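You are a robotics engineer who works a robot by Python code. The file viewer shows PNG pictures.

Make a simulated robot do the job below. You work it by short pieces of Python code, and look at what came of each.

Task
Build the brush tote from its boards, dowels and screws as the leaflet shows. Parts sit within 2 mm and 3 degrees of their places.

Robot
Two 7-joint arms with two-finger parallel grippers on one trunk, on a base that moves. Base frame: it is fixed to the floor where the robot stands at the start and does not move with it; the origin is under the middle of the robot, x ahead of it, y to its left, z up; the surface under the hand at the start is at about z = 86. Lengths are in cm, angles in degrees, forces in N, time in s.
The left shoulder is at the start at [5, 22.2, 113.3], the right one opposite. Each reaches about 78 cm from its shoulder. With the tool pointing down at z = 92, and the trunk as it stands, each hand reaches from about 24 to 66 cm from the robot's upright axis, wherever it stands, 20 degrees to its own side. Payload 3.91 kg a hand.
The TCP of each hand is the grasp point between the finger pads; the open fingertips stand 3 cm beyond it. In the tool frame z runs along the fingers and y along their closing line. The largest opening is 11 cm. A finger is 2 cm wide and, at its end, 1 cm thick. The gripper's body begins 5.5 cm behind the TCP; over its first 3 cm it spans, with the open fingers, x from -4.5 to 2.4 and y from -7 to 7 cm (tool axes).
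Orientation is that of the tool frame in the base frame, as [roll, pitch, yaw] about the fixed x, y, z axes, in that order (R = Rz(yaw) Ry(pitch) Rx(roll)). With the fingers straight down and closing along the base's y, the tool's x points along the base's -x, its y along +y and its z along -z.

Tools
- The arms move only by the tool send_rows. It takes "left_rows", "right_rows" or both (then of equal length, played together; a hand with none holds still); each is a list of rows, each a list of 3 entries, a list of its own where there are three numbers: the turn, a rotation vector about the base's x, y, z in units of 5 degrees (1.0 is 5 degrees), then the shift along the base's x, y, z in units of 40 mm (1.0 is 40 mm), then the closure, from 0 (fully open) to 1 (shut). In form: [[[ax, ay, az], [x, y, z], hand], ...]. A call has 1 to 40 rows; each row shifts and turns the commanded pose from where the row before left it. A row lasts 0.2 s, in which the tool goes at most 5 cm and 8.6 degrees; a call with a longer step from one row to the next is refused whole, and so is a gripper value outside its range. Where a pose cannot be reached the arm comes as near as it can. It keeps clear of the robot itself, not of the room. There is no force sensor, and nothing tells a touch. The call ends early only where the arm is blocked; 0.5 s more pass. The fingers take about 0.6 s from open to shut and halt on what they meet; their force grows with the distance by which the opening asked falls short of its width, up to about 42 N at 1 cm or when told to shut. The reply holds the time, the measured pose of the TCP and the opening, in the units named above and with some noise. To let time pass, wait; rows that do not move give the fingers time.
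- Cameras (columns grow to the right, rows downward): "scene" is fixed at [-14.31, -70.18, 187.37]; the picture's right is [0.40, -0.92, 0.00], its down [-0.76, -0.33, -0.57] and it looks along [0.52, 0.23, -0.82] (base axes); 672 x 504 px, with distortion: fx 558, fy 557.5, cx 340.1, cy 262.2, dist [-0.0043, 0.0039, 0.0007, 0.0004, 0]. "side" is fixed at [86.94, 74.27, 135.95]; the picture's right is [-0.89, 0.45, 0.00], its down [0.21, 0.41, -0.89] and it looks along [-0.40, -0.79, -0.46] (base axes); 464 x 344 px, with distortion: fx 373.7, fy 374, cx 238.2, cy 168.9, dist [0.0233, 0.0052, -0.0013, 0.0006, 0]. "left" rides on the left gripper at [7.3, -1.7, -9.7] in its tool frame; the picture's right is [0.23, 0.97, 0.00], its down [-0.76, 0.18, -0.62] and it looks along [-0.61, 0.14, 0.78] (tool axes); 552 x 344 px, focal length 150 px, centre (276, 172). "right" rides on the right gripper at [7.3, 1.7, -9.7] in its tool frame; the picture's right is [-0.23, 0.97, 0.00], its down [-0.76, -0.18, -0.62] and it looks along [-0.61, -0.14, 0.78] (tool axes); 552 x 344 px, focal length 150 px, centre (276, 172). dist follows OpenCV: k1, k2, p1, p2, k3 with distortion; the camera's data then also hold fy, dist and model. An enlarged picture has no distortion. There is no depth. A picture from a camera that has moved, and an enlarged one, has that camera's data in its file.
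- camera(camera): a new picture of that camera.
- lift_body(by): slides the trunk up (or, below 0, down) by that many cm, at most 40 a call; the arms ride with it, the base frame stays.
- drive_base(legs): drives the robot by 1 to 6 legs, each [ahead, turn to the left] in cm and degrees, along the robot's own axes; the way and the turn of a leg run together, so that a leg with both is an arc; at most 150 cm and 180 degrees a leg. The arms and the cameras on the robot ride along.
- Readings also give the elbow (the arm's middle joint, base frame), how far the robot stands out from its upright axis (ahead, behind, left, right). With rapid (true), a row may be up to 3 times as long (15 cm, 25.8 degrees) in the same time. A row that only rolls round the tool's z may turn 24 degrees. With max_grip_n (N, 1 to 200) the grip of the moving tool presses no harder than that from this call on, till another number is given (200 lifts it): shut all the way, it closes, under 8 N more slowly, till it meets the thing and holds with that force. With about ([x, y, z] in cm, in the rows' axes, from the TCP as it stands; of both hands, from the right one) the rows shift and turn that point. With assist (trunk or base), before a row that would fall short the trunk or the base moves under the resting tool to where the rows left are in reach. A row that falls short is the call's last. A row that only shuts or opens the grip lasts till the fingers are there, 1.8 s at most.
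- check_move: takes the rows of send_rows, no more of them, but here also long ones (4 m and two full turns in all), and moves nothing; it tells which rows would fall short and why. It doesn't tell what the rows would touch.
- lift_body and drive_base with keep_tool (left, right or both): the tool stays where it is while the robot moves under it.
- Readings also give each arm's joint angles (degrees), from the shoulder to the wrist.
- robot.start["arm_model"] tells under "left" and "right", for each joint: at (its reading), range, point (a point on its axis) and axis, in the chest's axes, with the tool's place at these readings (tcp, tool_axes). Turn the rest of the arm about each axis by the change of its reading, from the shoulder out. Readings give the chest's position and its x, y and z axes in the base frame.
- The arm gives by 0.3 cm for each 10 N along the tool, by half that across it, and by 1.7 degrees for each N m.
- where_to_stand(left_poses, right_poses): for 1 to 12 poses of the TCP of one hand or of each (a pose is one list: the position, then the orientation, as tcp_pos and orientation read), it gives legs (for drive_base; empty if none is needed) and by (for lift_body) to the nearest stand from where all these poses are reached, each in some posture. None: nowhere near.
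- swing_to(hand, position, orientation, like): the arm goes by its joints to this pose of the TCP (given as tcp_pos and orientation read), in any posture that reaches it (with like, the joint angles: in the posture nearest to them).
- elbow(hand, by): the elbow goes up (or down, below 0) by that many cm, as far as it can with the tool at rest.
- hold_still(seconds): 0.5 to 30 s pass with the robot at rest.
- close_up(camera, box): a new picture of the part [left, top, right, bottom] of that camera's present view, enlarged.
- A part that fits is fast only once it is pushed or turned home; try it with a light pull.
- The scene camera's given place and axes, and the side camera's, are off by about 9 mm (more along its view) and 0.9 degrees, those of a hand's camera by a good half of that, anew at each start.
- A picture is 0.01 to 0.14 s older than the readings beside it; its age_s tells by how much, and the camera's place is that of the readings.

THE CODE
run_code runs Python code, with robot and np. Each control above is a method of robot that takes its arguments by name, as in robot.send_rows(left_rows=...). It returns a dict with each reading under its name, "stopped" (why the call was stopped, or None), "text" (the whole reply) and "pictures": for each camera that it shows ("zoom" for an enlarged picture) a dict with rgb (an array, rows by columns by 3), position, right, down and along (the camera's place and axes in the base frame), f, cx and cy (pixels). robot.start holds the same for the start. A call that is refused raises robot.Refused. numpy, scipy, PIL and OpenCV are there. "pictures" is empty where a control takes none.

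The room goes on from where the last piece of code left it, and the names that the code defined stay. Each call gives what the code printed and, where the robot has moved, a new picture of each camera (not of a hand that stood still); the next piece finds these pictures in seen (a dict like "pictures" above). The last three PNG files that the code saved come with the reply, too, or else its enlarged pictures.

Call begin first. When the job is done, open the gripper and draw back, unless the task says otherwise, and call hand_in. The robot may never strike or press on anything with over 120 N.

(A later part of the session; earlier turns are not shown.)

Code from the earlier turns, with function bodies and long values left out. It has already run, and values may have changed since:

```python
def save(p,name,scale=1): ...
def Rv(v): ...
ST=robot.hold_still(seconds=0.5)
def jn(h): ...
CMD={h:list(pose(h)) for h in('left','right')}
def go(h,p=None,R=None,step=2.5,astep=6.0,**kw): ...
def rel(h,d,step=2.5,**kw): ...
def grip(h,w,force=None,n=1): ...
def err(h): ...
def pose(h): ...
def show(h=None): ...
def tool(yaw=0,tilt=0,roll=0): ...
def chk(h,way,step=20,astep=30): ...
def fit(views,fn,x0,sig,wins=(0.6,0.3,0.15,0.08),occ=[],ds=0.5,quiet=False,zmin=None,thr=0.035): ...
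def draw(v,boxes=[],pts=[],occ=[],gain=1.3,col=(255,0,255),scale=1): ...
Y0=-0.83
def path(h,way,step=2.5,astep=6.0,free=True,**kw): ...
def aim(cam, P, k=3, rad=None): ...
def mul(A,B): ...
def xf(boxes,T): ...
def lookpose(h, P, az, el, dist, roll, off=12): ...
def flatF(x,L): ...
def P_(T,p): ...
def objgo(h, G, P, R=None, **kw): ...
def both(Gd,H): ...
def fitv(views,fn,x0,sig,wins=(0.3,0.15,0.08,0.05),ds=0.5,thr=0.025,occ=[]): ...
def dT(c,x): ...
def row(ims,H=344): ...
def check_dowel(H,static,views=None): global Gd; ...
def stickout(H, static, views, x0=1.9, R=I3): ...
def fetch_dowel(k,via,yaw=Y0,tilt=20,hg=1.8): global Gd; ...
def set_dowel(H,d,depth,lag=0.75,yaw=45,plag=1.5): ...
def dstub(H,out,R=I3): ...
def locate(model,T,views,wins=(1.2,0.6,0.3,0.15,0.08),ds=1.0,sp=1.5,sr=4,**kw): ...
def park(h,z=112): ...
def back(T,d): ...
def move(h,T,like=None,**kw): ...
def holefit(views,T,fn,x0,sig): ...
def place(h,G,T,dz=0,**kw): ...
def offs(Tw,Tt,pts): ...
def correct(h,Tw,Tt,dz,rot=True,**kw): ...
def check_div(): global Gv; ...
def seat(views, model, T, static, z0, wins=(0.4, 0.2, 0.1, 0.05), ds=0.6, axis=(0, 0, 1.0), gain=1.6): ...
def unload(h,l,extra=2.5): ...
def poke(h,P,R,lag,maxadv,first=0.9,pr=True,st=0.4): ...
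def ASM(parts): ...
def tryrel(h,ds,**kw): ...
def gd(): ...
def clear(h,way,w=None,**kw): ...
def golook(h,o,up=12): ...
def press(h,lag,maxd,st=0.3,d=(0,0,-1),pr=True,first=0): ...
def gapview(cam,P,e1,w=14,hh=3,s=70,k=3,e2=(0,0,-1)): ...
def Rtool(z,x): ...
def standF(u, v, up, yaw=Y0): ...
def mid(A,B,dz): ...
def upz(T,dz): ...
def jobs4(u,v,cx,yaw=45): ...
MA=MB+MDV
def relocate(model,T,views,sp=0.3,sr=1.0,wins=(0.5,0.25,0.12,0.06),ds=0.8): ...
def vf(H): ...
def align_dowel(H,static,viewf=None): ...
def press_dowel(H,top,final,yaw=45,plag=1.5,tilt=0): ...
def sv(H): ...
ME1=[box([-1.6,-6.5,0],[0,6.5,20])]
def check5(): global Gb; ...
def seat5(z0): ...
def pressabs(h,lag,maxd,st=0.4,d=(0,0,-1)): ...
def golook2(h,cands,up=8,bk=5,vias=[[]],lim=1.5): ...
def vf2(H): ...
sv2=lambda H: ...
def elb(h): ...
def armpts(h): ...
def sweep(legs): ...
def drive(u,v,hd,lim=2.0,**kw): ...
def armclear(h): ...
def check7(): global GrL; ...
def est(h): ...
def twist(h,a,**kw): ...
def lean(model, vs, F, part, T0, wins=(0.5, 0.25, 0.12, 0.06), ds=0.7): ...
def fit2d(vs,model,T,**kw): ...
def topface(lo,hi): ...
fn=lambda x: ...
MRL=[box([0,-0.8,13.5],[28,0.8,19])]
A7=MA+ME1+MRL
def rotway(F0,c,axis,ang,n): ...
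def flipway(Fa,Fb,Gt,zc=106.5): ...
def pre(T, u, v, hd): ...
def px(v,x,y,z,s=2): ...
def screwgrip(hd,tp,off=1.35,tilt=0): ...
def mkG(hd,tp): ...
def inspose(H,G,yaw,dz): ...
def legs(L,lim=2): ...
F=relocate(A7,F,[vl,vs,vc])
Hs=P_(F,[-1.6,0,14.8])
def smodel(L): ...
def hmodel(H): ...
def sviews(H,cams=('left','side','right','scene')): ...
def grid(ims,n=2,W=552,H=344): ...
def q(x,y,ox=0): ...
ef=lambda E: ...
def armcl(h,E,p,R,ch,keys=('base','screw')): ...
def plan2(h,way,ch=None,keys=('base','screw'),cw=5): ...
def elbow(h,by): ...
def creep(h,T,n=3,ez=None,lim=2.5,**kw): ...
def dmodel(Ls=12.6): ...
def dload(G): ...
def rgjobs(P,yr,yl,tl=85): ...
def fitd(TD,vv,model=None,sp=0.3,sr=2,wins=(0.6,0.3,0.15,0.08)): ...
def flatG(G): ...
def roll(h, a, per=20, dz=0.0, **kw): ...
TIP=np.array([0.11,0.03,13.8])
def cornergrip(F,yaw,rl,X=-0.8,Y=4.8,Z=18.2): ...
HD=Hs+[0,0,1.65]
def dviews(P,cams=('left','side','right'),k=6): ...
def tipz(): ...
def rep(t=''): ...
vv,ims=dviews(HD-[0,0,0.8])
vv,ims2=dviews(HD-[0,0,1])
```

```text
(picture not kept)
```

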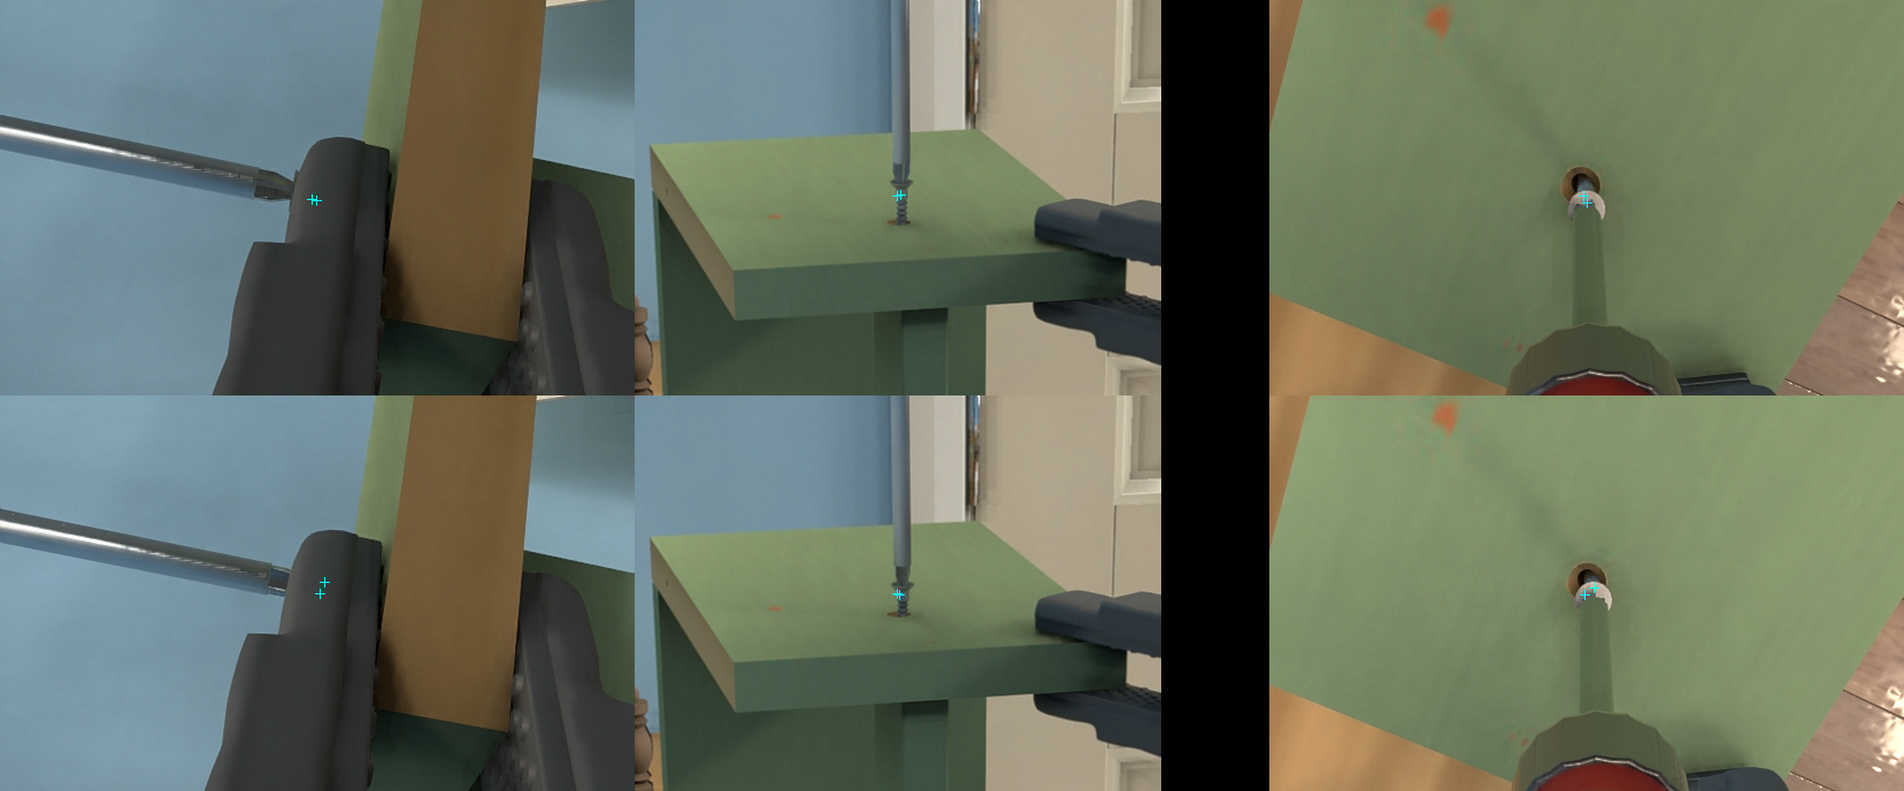

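```python
def railrot(F,views,wins=(0.3,0.15,0.08,0.04),rest=None):
    rest=rest or MA+ME1
    def fn(x,k):
        Fk=mul(dT(P_(F,[0,0,14]),x[3+6*k:9+6*k]),F)
        Tr=mul(Fk,dT(np.array([0,0,17.8]),[0,0,0,x[0],x[1],x[2]]))
        return xf(rest,Fk)+xf(MRL,Tr)
    sig=[3,0.3,0.3]+([0.15]*3+[0.3]*3)*len(views)
    x,n,med=fitv(views,fn,np.zeros(len(sig)),sig,wins=wins,ds=0.4);print('rail rot',x[:3].round(2),'n',n,'med %.3f'%med,x[3:].round(2))
    return x,[draw(v,fn(x,k),gain=1.6) for k,v in enumerate(views)]
vv=[aim('left',P_(F,[5,0,13]),2),aim('side',P_(F,[4,0,16]),6),aim('side',P_(F,[24,0,16]),6)]
x,ims=railrot(F,vv);save(grid(ims+[draw(v,xf(A7,F),gain=1.6) for v in vv],3),'a.png',1.15)
```

```text
rail rot [ 2.79  0.   -0.07] n 727 med 0.008 [ 0.07 -0.07 -0.04  0.16  0.07 -0.68 -0.08 -0.18 -0.09  0.26  0.11 -0.02 -0.06 -0.1   0.03  0.36  0.06  0.08]
at 1264 s; pictures: t.png, a.png
```

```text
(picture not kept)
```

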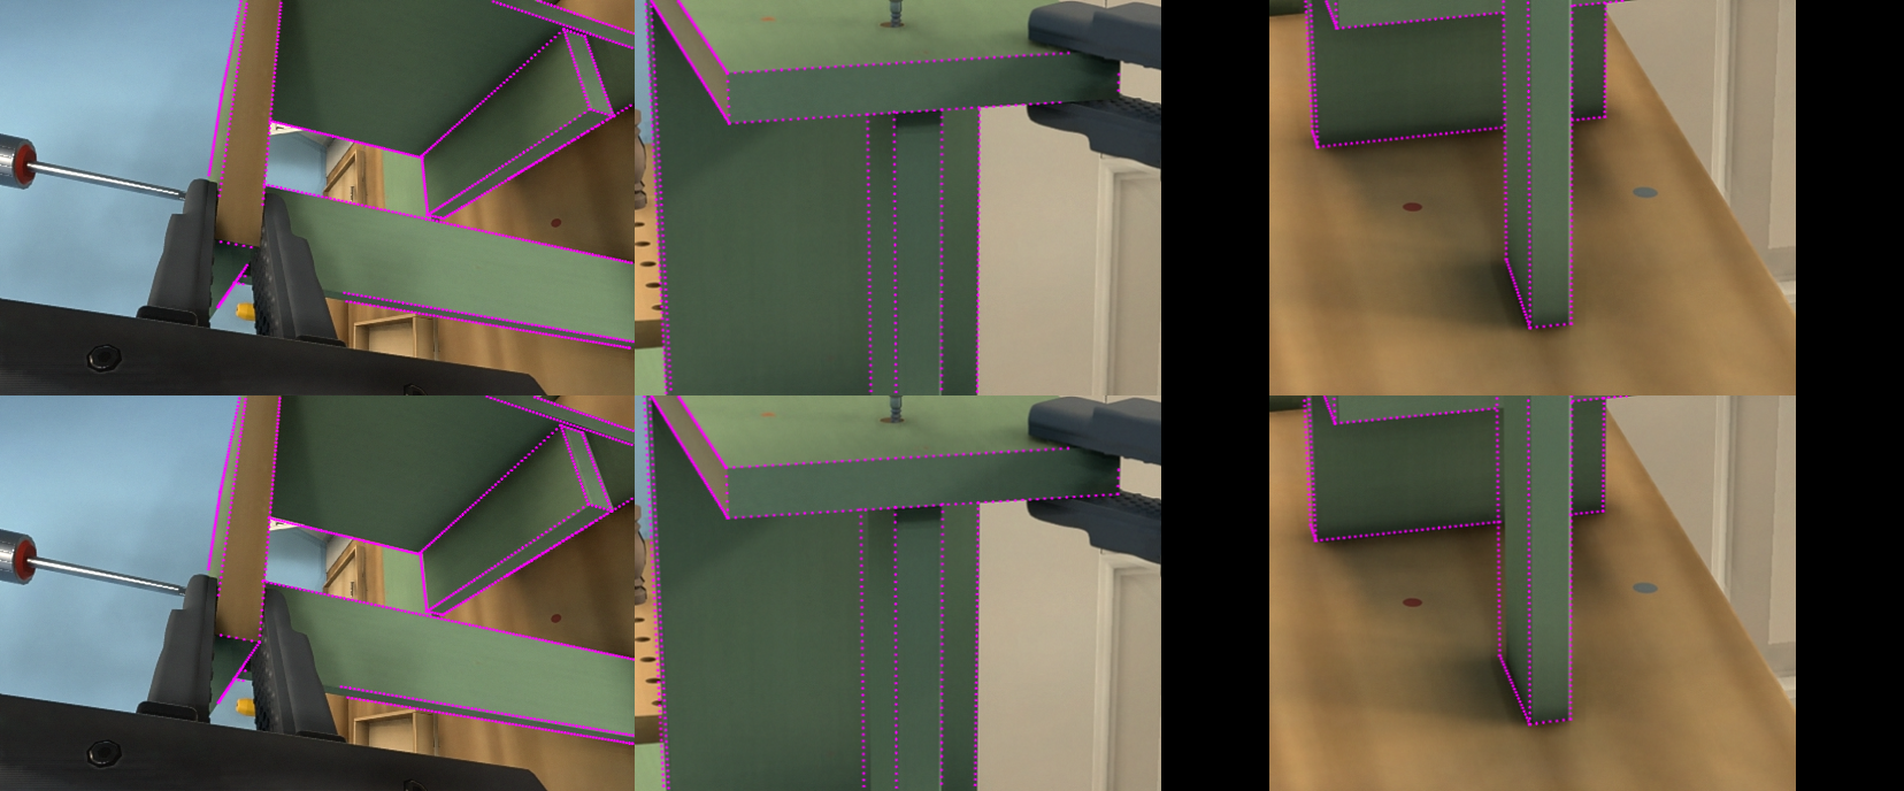

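```python
rel('right',[0,0,0.6],step=0.3,free=False,tol=3);rel('right',[0,0,3],step=1,free=False);show('right')
grip('left',3.6);go('left',*back(CMD['left'],6),step=1.5)
F=(F[0],Rv([0,0,0])@F[1])
vv=[aim('left',P_(F,[5,0,13]),2),aim('side',P_(F,[4,0,16]),6),aim('side',P_(F,[24,0,16]),6)]
x,ims=railrot(F,vv)
Rl=tool(-90+Y0-x[0],90,180);DW_=P_(F,[2.6,0,17.8]);Tl=(DW_+Rl[:,2]*0.6,Rl)
w=[(np.array([41,22,113.]),tool(-75,90,-135)),back(Tl,9),back(Tl,6)];print(clear('left',[CMD['left']]+w),clear('left',[Tl],pr=False),chk('left',w+[Tl],10,20))
path('left',w);show('left')
vv=[aim('left',P_(F,[3,0,15]),2),aim('left',Hs,6)];save(grid([draw(vv[0],xf(A7,F)),draw(vv[1],gain=1.6),ims[1]],3),'a.png',1.15)
```

```text
right [ 48.48   5.89 132.97] err [ 0.06 -0.05 -0.04] [-0.2 -0.2  0. ] w 2.67 q [ 149   20 -121   78  -37   99  130]
rail rot [ 2.58 -0.03  0.07] n 886 med 0.009 [ 0.09 -0.08 -0.04  0.16  0.1  -0.8  -0.04 -0.11 -0.06  0.17  0.14 -0.12 -0.02 -0.12  0.    0.31  0.01 -0.15]
1.5483625434497386 0.8176288213609357 every row is in reach
left [ 48.85  14.19 111.49] err [ 0.04 -0.09  0.02] [ 0.1 -0.1 -0.1] w 3.58 q [ 62  14 -57  61 -36  86 -83]
at 1272 s; pictures: scene, right, left, side, t.png, a.png
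```

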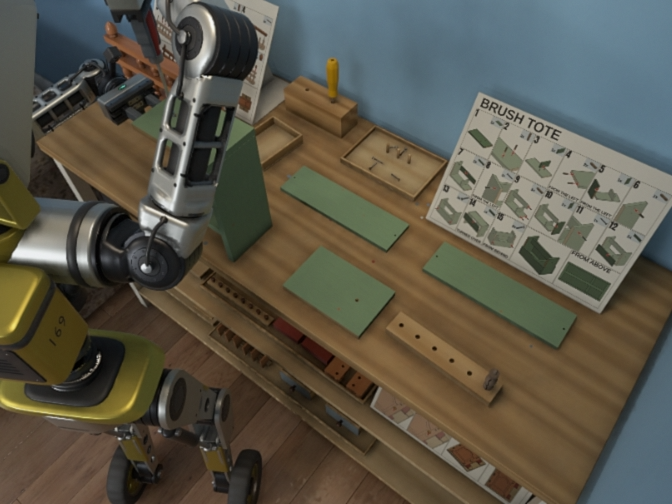

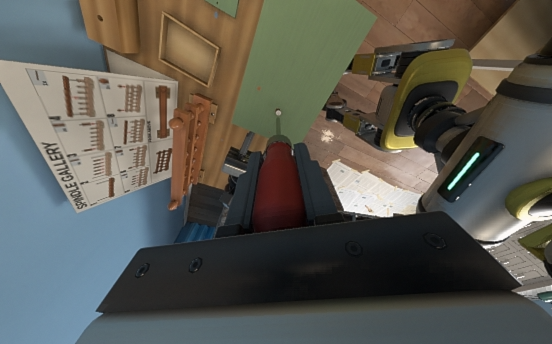

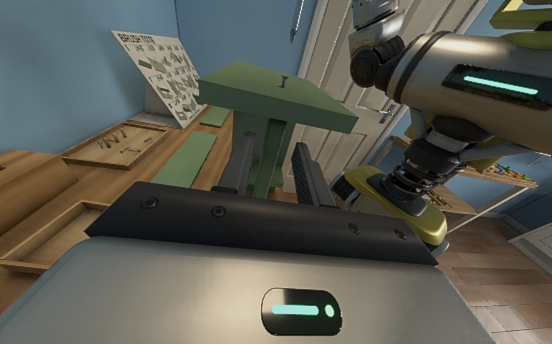

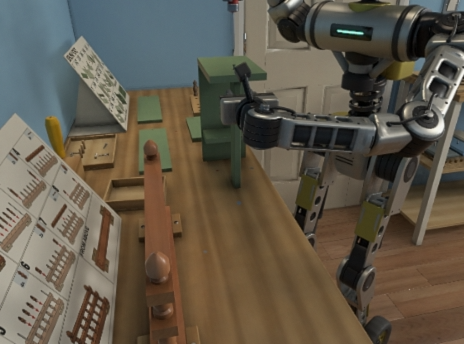

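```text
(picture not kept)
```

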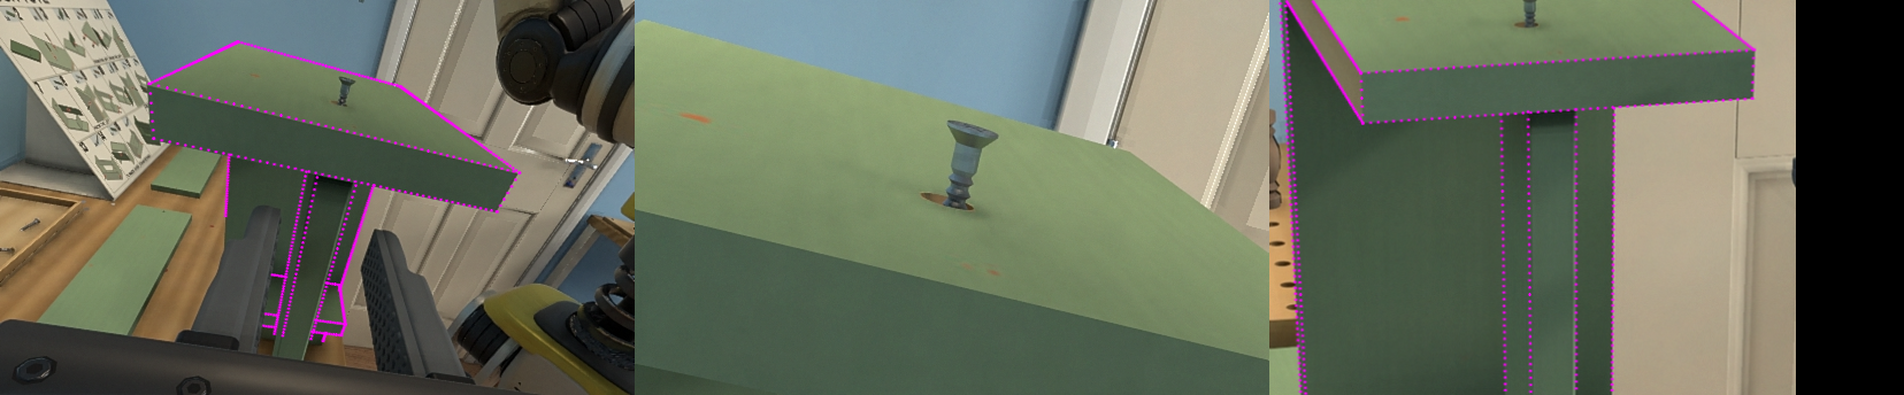

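```python
xo=fit([vv[0]],lambda x:xf(MA+ME1,(F[0]+x,F[1])),np.zeros(3),[0.2]*3,wins=(0.3,0.15,0.08),ds=0.5)
go('left',Tl[0]+xo*[1,0,0],Tl[1],step=1,free=False);show('left')
print(grip('left',0,force=200,n=2));show('left')
def sv():
    a=aim('left',Hs,6);b=aim('right',Hs,6);return [draw(a,gain=1.6)[70:270,130:420],draw(b,gain=1.6)[100:240,175:378]]
def turnrail(a):
    c=DW_+xo*[1,0,0];go('left',*mul(dT(c,[0,0,0,0,0,a]),CMD['left']),astep=0.7,free=False);show('left')
ims=sv();turnrail(2.6);ims+=sv()
save(grid(ims,4,W=500),'a.png',0.95)
x,_=railrot(F,[aim('side',P_(F,[24,0,16]),6),aim('side',P_(F,[4,0,16]),6)])
```

```text
fit [ 0.054 -0.021 -0.056] n 163 med 0.011 sd [0.01 0.03 0.01]
left [ 48.28   8.21 111.5 ] err [-0.22 -0.1   0.04] [ 0.2 -0.1  0. ] w 3.58 q [ 60  11 -59  68 -39  77 -81]
1.56
left [ 48.32   8.22 111.49] err [-0.18 -0.09  0.03] [ 0.2 -0.1  0. ] w 1.56 q [ 60  11 -59  68 -39  77 -81]
left [ 48.27   8.25 111.49] err [-0.26 -0.06  0.03] [ 0.3 -0.2 -0.3] w 1.56 q [ 59  12 -59  71 -40  74 -80]
rail rot [ 0.73  0.03 -0.03] n 309 med 0.005 [-0.1  -0.07  0.    0.3   0.01  0.17 -0.07  0.1  -0.03  0.29  0.12  0.11]
at 1275 s; pictures: scene, left, side, a.png, t.png
```

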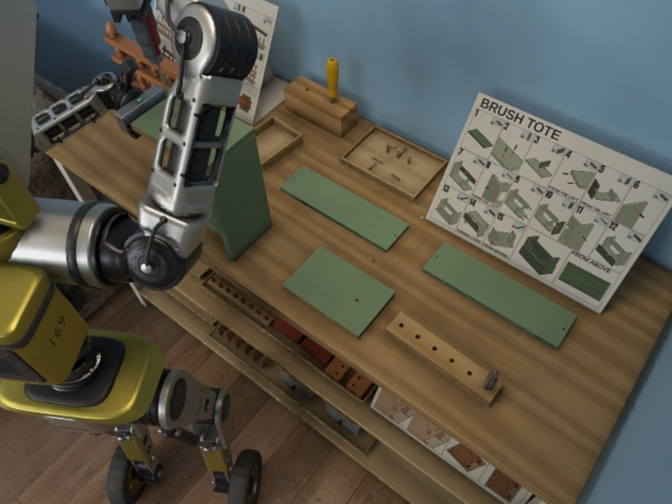

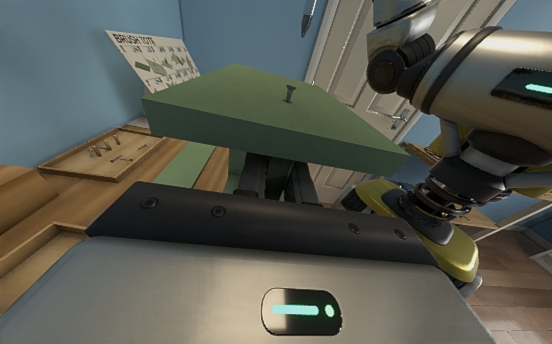

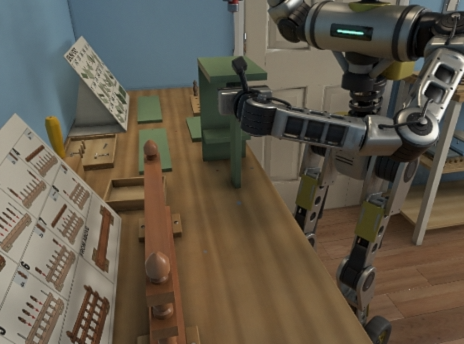

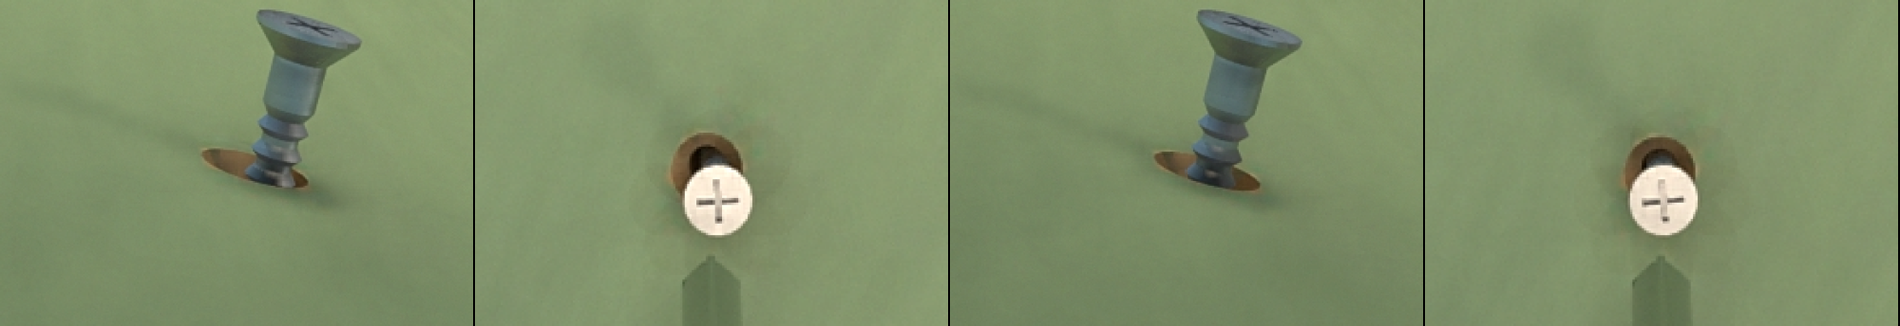

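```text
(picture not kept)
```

```python
turnrail(1.0);ims=sv()
HD=Hs+[-0.05,0.03,0.97]
go('right',HD+[0,0,0.4]-CMD['right'][1]@TIP,step=1,free=False);show('right')
vv,ims2=dviews(HD,('left','right','side'))
save(grid(ims+ims2,3),'a.png',1.1)
```

```text
left [ 48.51   8.4  111.37] err [-0.02  0.08 -0.09] [ 0.3 -0.1  0.1] w 1.56 q [ 59  13 -59  72 -40  72 -79]
right [ 48.3    5.95 130.76] err [-0.05 -0.11 -0.08] [-0.2 -0.2  0. ] w 2.67 q [ 148   21 -122   82  -38   95  131]
at 1277 s; pictures: scene, right, left, side, t.png, a.png
```

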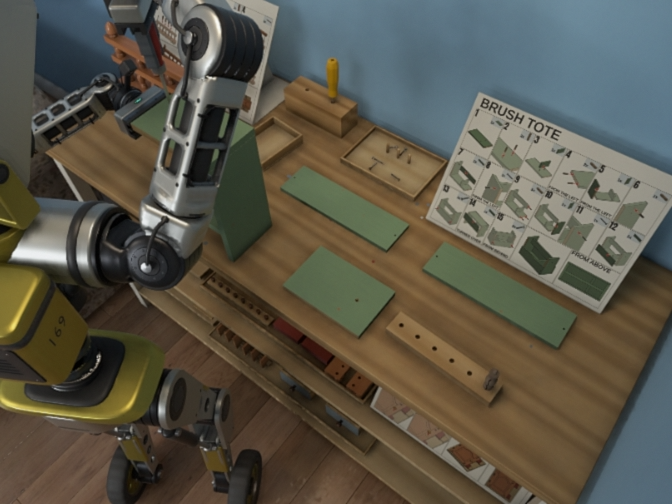

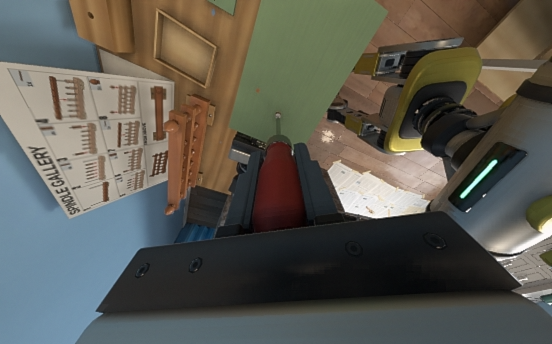

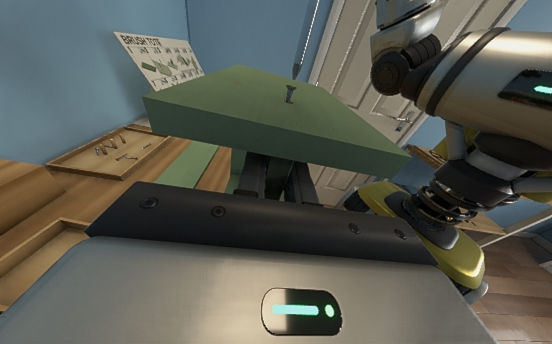

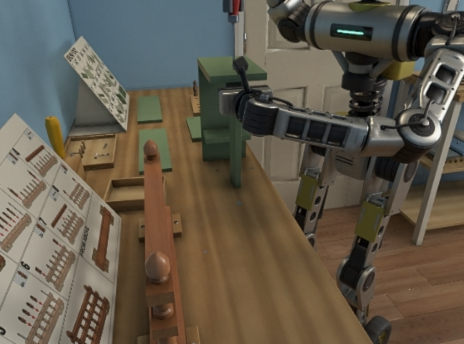

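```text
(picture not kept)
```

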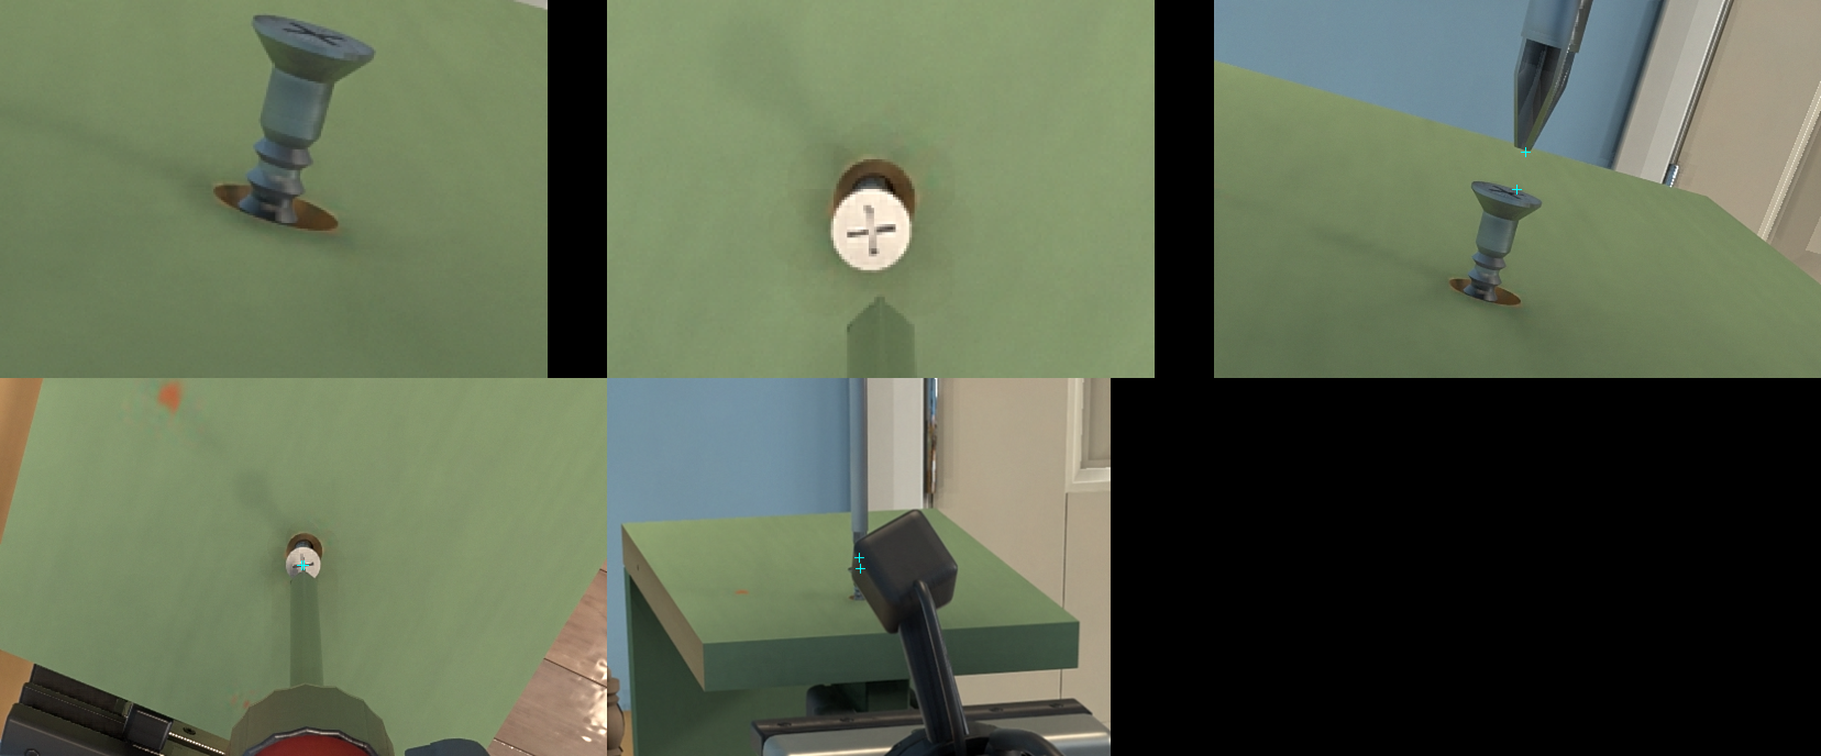

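```python
rel('right',[0.08,0,0],free=False)
log=pressabs('right',0.55,1.6,st=0.3);rep()
ims=[]
def pic(): return draw(aim('left',Hs+[0,0,0.3],6),gain=1.6)[60:290,130:420]
ims.append(pic())
for k in range(4):
    roll('right',-240,per=15);rep('back')
    roll('right',240,per=15,dz=0.125);rep('fwd ');ims.append(pic())
save(grid(ims,5,W=434),'a.png',0.88)
```

```text
(adv,lag) 0.23,-0.01 0.66,-0.14 0.71,0.11 0.71,0.41 0.71,0.65
 J7 131 tip [ 0.09 -0.17  0.58] lag 0.65 rot [-0.2 -0.4  0.3] L [-0.1  0.1 -0.1  0.3 -0.1  0. ] w 2.67 
back J7 -96 tip [-0.12 -0.01  0.58] lag 0.65 rot [-0.1 -0.3  0.2] L [-0.2 -0.1 -0.   0.3 -0.1  0. ] w 2.67 
fwd  J7 131 tip [ 0.1  -0.05  0.5 ] lag 0.69 rot [-0.2 -0.3  0.4] L [-0.2 -0.1 -0.   0.1 -0.  -0.1] w 2.67 
back J7 -95 tip [-0.3   0.14  0.53] lag 0.72 rot [ 0.2 -0.2 -0.1] L [-0.2 -0.1 -0.   0.3 -0.1  0. ] w 2.67 
fwd  J7 129 tip [-0.1  -0.08  0.32] lag 0.64 rot [-0.4 -0.5  0.8] L [-0.2 -0.1 -0.   0.3 -0.1 -0.3] w 2.67 
back J7 -96 tip [-0.41  0.12  0.32] lag 0.64 rot [-0.1  0.3 -0.1] L [-0.2 -0.1 -0.   0.2 -0.1  0. ] w 2.67 
fwd  J7 131 tip [ 0.03 -0.17  0.21] lag 0.66 rot [-0.3 -0.3  1. ] L [-0.2 -0.1 -0.   0.3 -0.1 -0.4] w 2.67 
back J7 -95 tip [-0.29  0.07  0.2 ] lag 0.64 rot [ 0.1  0.1 -0.2] L [-0.2 -0.1 -0.   0.4 -0.1  0.1] w 2.67 
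fwd  J7 130 tip [-0.03 -0.05  0.14] lag 0.71 rot [-0.1 -0.3  0.4] L [-0.2 -0.1 -0.   0.3 -0.1 -0.2] w 2.67
at 1309 s; pictures: scene, right, side, t.png, a.png
```

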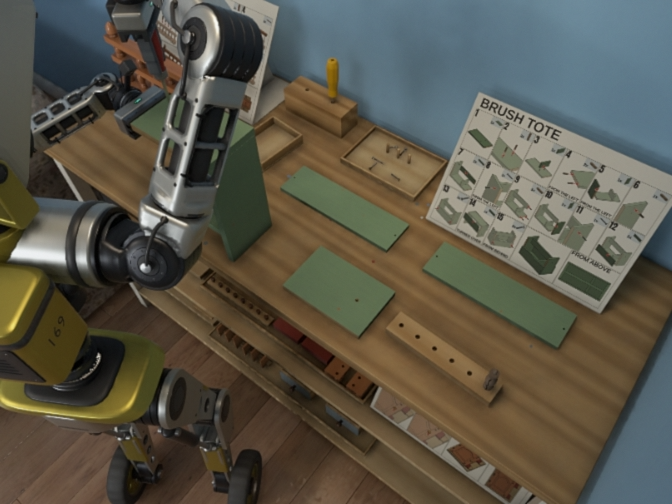

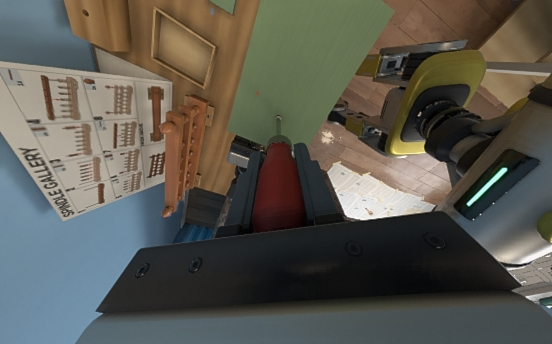

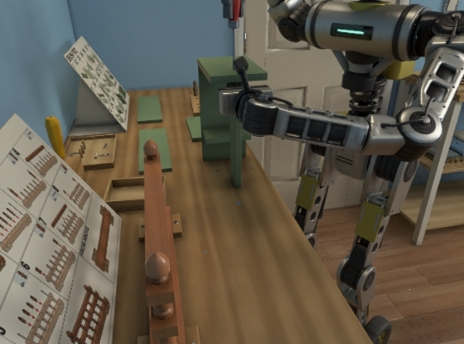

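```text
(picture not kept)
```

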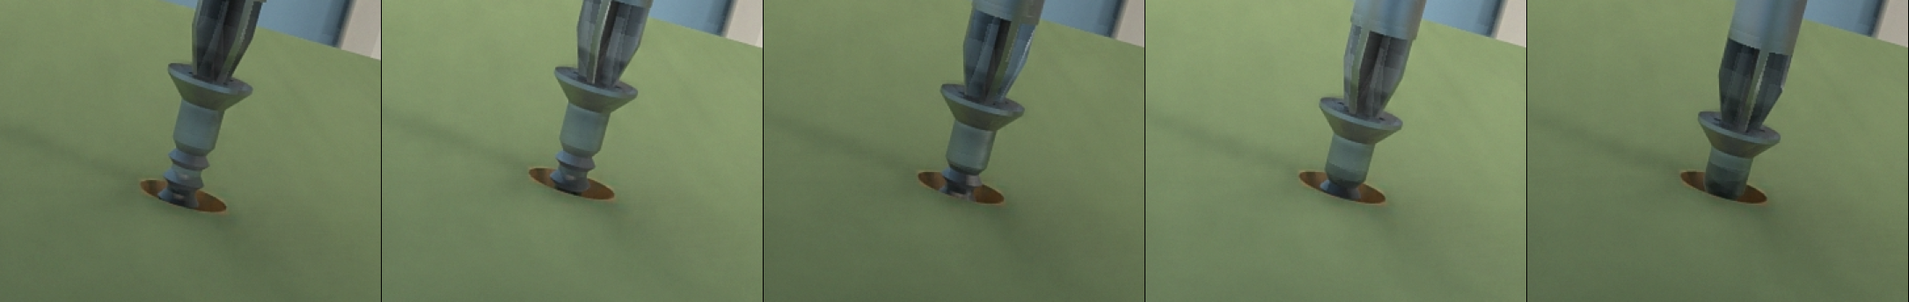

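```python
ims=[]
for k in range(3):
    roll('right',-240,per=15)
    roll('right',240,per=15,dz=0.125);rep('fwd ');ims.append(pic())
roll('right',-240,per=15);rep('back')
for k in range(4):
    roll('right',30,per=10,dz=0.015);rep('fwd ')
    if err('right')[1][2]>1.5: break
ims.append(pic())
save(grid(ims,4,W=434),'a.png',1.05)
```

```text
fwd  J7 131 tip [-0.04 -0.1   0.03] lag 0.72 rot [-0.2 -0.3  1. ] L [-0.2 -0.1 -0.   0.3 -0.1 -0.3] w 2.67 
fwd  J7 130 tip [ 0.04 -0.05 -0.14] lag 0.68 rot [-0.2 -0.7  0.8] L [-0.2 -0.1 -0.   0.4 -0.1 -0.2] w 2.67 
fwd  J7 131 tip [-0.03 -0.12 -0.27] lag 0.67 rot [-0.3 -0.3  0.9] L [-0.2  0.  -0.   0.4 -0.1 -0.5] w 2.67 
back J7 -94 tip [-0.39  0.06 -0.24] lag 0.70 rot [ 0.2  0.  -0.2] L [-0.2  0.  -0.   0.2 -0.   0. ] w 2.67 
fwd  J7 -67 tip [-0.39  0.22 -0.3 ] lag 0.66 rot [0.3 0.1 0.8] L [-0.2  0.  -0.   0.1 -0.  -0.2] w 2.67 
fwd  J7 -40 tip [-0.04  0.25 -0.32] lag 0.65 rot [ 0.1 -0.3  1. ] L [-0.2  0.  -0.   0.2 -0.  -0.1] w 2.67 
fwd  J7 -12 tip [-0.11  0.19 -0.27] lag 0.72 rot [ 0.3 -0.2  1.1] L [-0.2  0.  -0.   0.3 -0.1 -0.4] w 2.67 
fwd  J7 15 tip [ 0.01  0.17 -0.28] lag 0.72 rot [ 0.5 -0.4  0.8] L [-0.2  0.  -0.   0.3 -0.1 -0.5] w 2.67
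at 1338 s; pictures: scene, right, left, side, t.png, a.png
```

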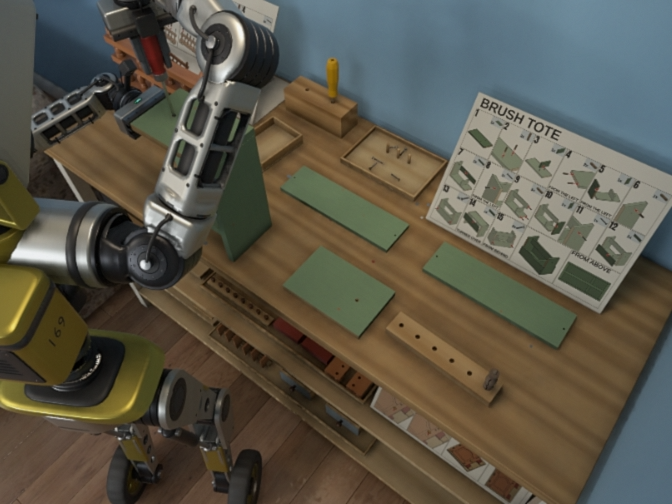

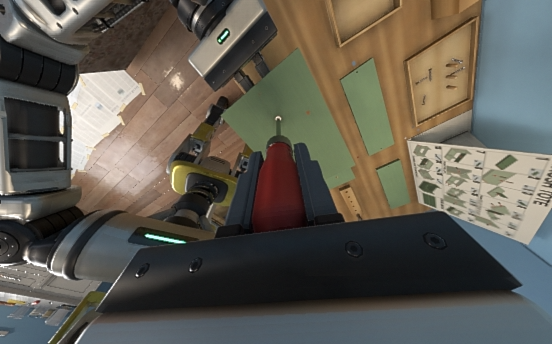

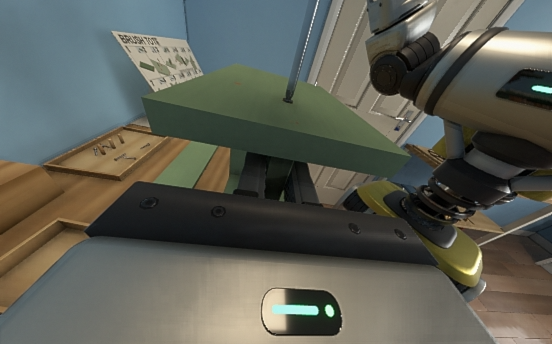

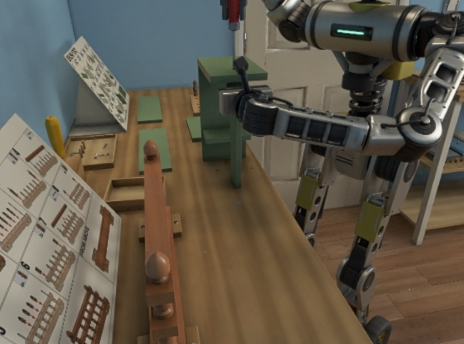

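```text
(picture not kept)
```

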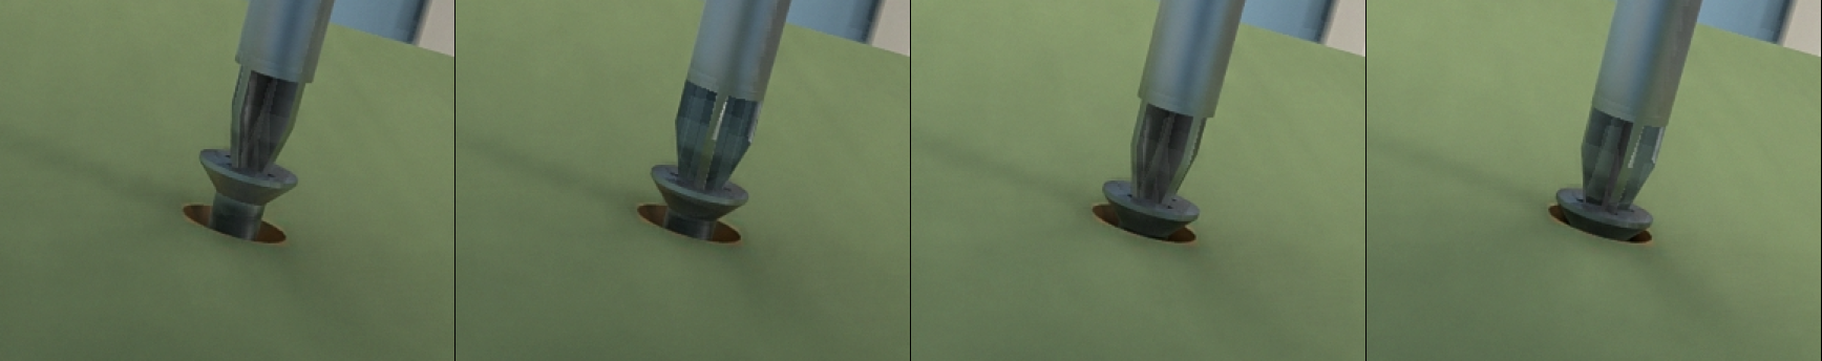

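```python
def snug(n,st=20,lim=1.6,pr=True,j7max=132):
    out=[]
    for k in range(n):
        if jn('right')[6]+st>j7max: roll('right',-200,per=15)
        roll('right',st,per=10,dz=st*0.18/360);e=err('right');tw=-e[1]@CMD['right'][1][:,2];out.append((round(tw,1),round(-e[0]@CMD['right'][1][:,2],2)))
        if tw>lim or ST['stopped']: break
    if pr: print(' '.join('%.1f,%.2f'%o for o in out))
    return out
ims=[]
o=snug(5);ims.append(pic());rep()
if o[-1][0]<=1.6: o=snug(5);ims.append(pic());rep()
if o[-1][0]<=1.6: o=snug(3);ims.append(pic());rep()
save(grid(ims,len(ims),W=434),'a.png',1.3)
```

```text
0.9,0.72 1.1,0.63 1.1,0.61 0.6,0.61 0.8,0.61
 J7 111 tip [ 0.13 -0.   -0.44] lag 0.61 rot [-0.2 -0.6  0.8] L [-0.2  0.  -0.   0.4 -0.1 -0.4] w 2.67 
0.8,0.61 0.9,0.72 0.9,0.72 0.9,0.72 1.0,0.72
 J7 18 tip [ 0.03  0.31 -0.38] lag 0.72 rot [ 0.6 -0.1  1. ] L [-0.2  0.  -0.   0.3 -0.  -0.4] w 2.67 
0.7,0.72 0.9,0.72 0.9,0.72
 J7 72 tip [ 0.13  0.1  -0.41] lag 0.72 rot [ 0.3 -0.5  0.9] L [-0.2  0.  -0.   0.3 -0.1 -0.3] w 2.67
at 1352 s; pictures: scene, right, side, t.png, a.png
```

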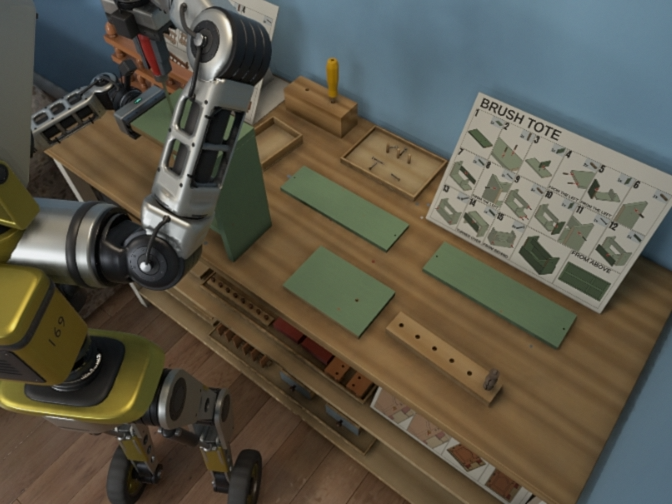

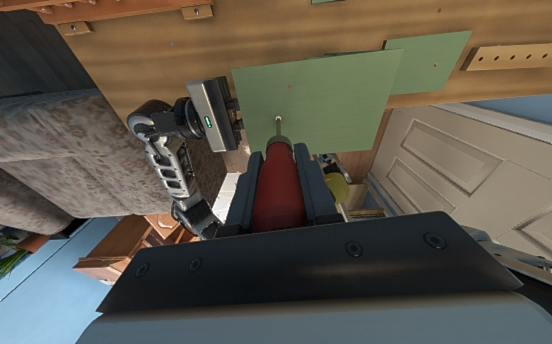

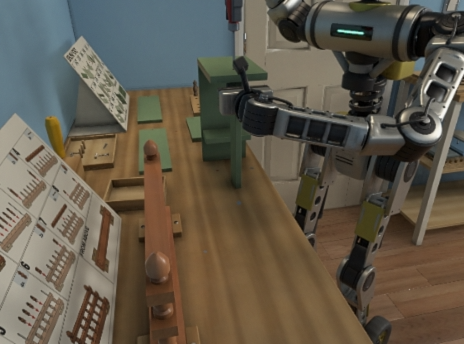

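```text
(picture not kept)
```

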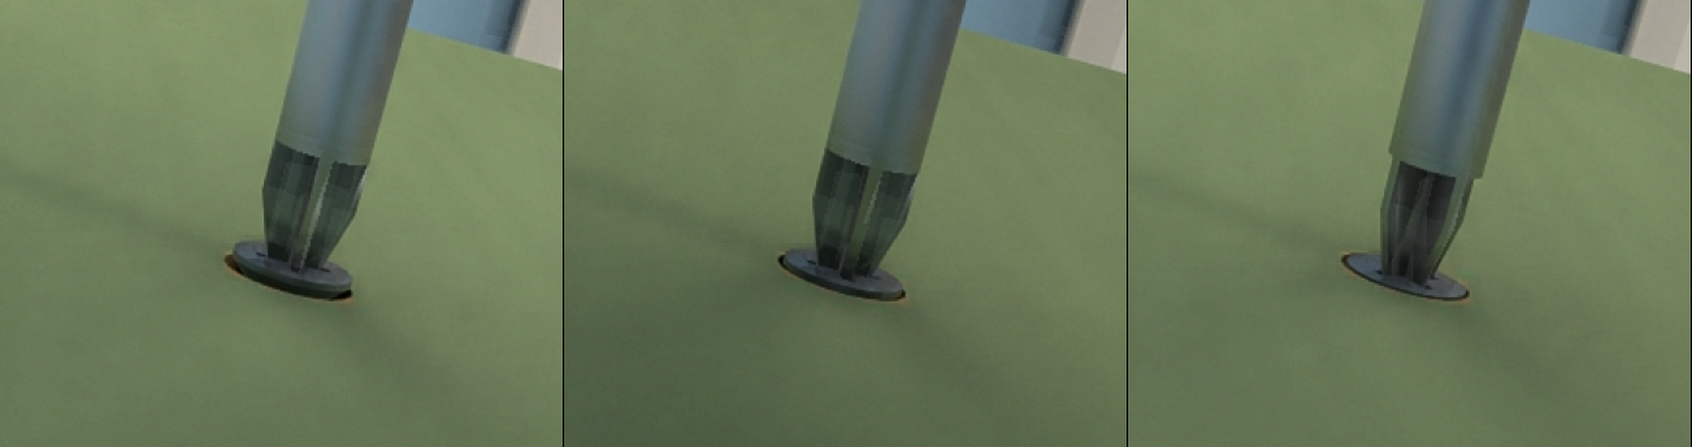

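```python
ims=[]
o=snug(6,st=10,lim=1.5);ims.append(pic());rep()
if o[-1][0]<=1.5: o=snug(6,st=10,lim=1.5);ims.append(pic());rep()
save(grid(ims,len(ims),W=434),'a.png',1.3)
```

```text
1.0,0.72 1.2,0.72 1.0,0.68 1.2,0.68 1.4,0.69 1.0,0.71
 J7 131 tip [ 0.07  0.04 -0.45] lag 0.71 rot [-0.3 -0.5  1. ] L [-0.2  0.1 -0.   0.1 -0.  -0.6] w 2.67 
1.4,0.56 1.1,0.57 1.1,0.57 1.2,0.55 0.9,0.53 0.3,0.61
 J7 1 tip [-0.09  0.28 -0.58] lag 0.61 rot [ 0.6 -0.2  0.3] L [-0.2 -0.2  0.   0.7 -0.  -0.4] w 2.72
at 1362 s; pictures: scene, right, left, side, t.png, a.png
```

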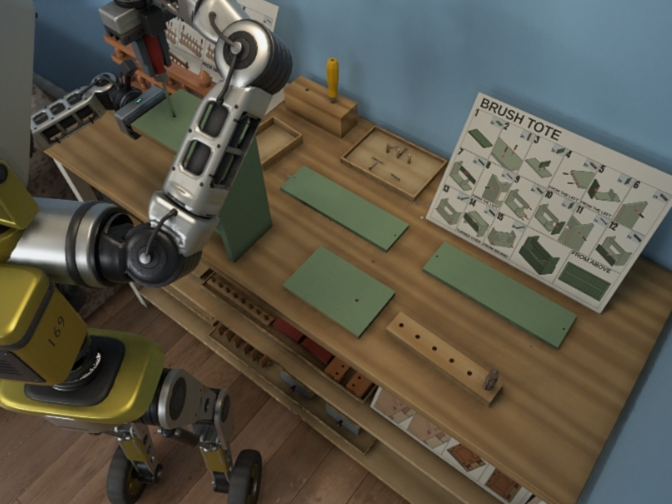

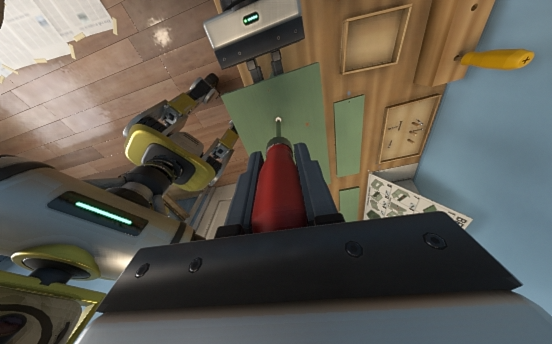

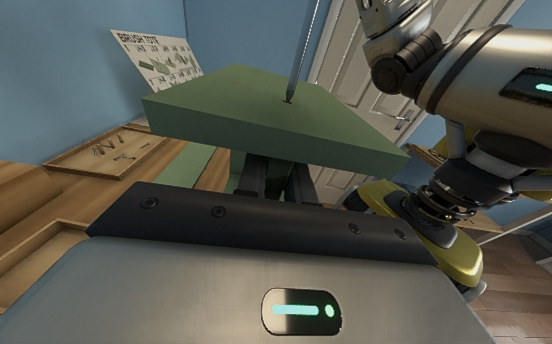

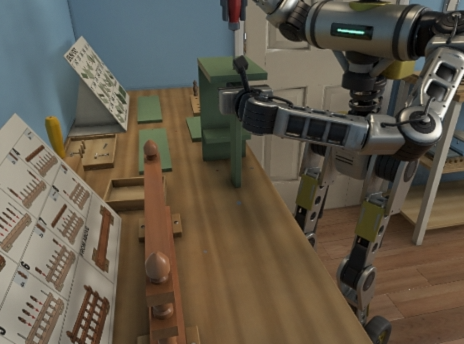

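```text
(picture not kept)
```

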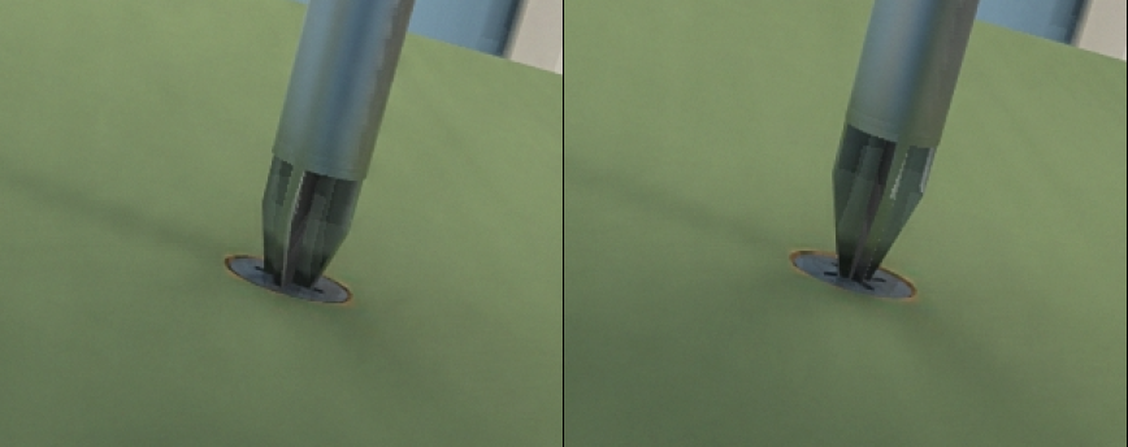

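```python
rel('right',[0,0,0.6],step=0.3,free=False,tol=3);rel('right',[0,0,2.0],step=1,free=False);show('right')
ims=[draw(aim('left',Hs+[0,0,0.9],6),pts=[P_(est('right'),TIP)],gain=1.6),draw(aim('right',Hs,6),pts=[P_(est('right'),TIP)],gain=1.5)]
grip('left',3.6);go('left',*back(CMD['left'],8),step=1.5);go('left',[41,21,113],tool(-70,90,-135))
vv=[aim('left',P_(F,[5,0,13]),2),aim('side',P_(F,[4,0,16]),6),aim('side',P_(F,[24,0,16]),6)]
x,im2=railrot(F,vv);save(grid(ims+im2+[draw(aim('side',Hs+[0,0,1],6),pts=[P_(est('right'),TIP)])],3),'a.png',1.15)
```

```text
right [ 48.31   6.08 130.77] err [-0.12  0.01 -0.11] [ 0.1 -0.1  0.1] w 2.71 q [ 136   26 -102   83  -50  104    0]
rail rot [ 0.16  0.11 -0.02] n 714 med 0.010 [-0.04 -0.18 -0.11  0.08  0.02  0.2  -0.13 -0.13 -0.06  0.14  0.13  0.72 -0.07 -0.01  0.07  0.32  0.13  0.55]
at 1368 s; pictures: scene, right, left, side, t.png, a.png
```

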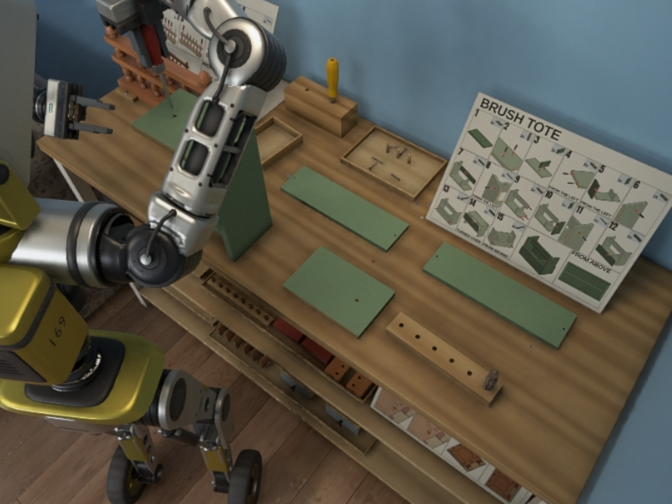

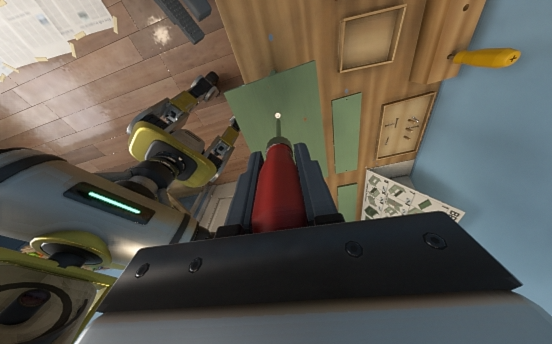

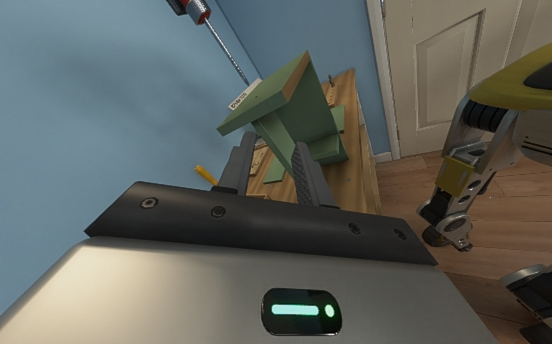

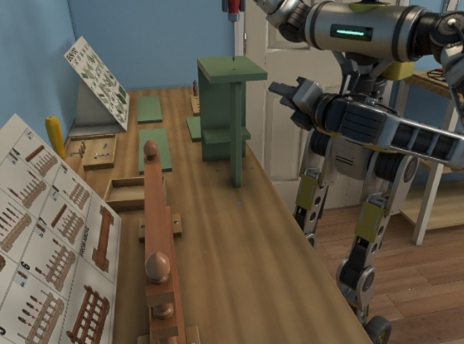

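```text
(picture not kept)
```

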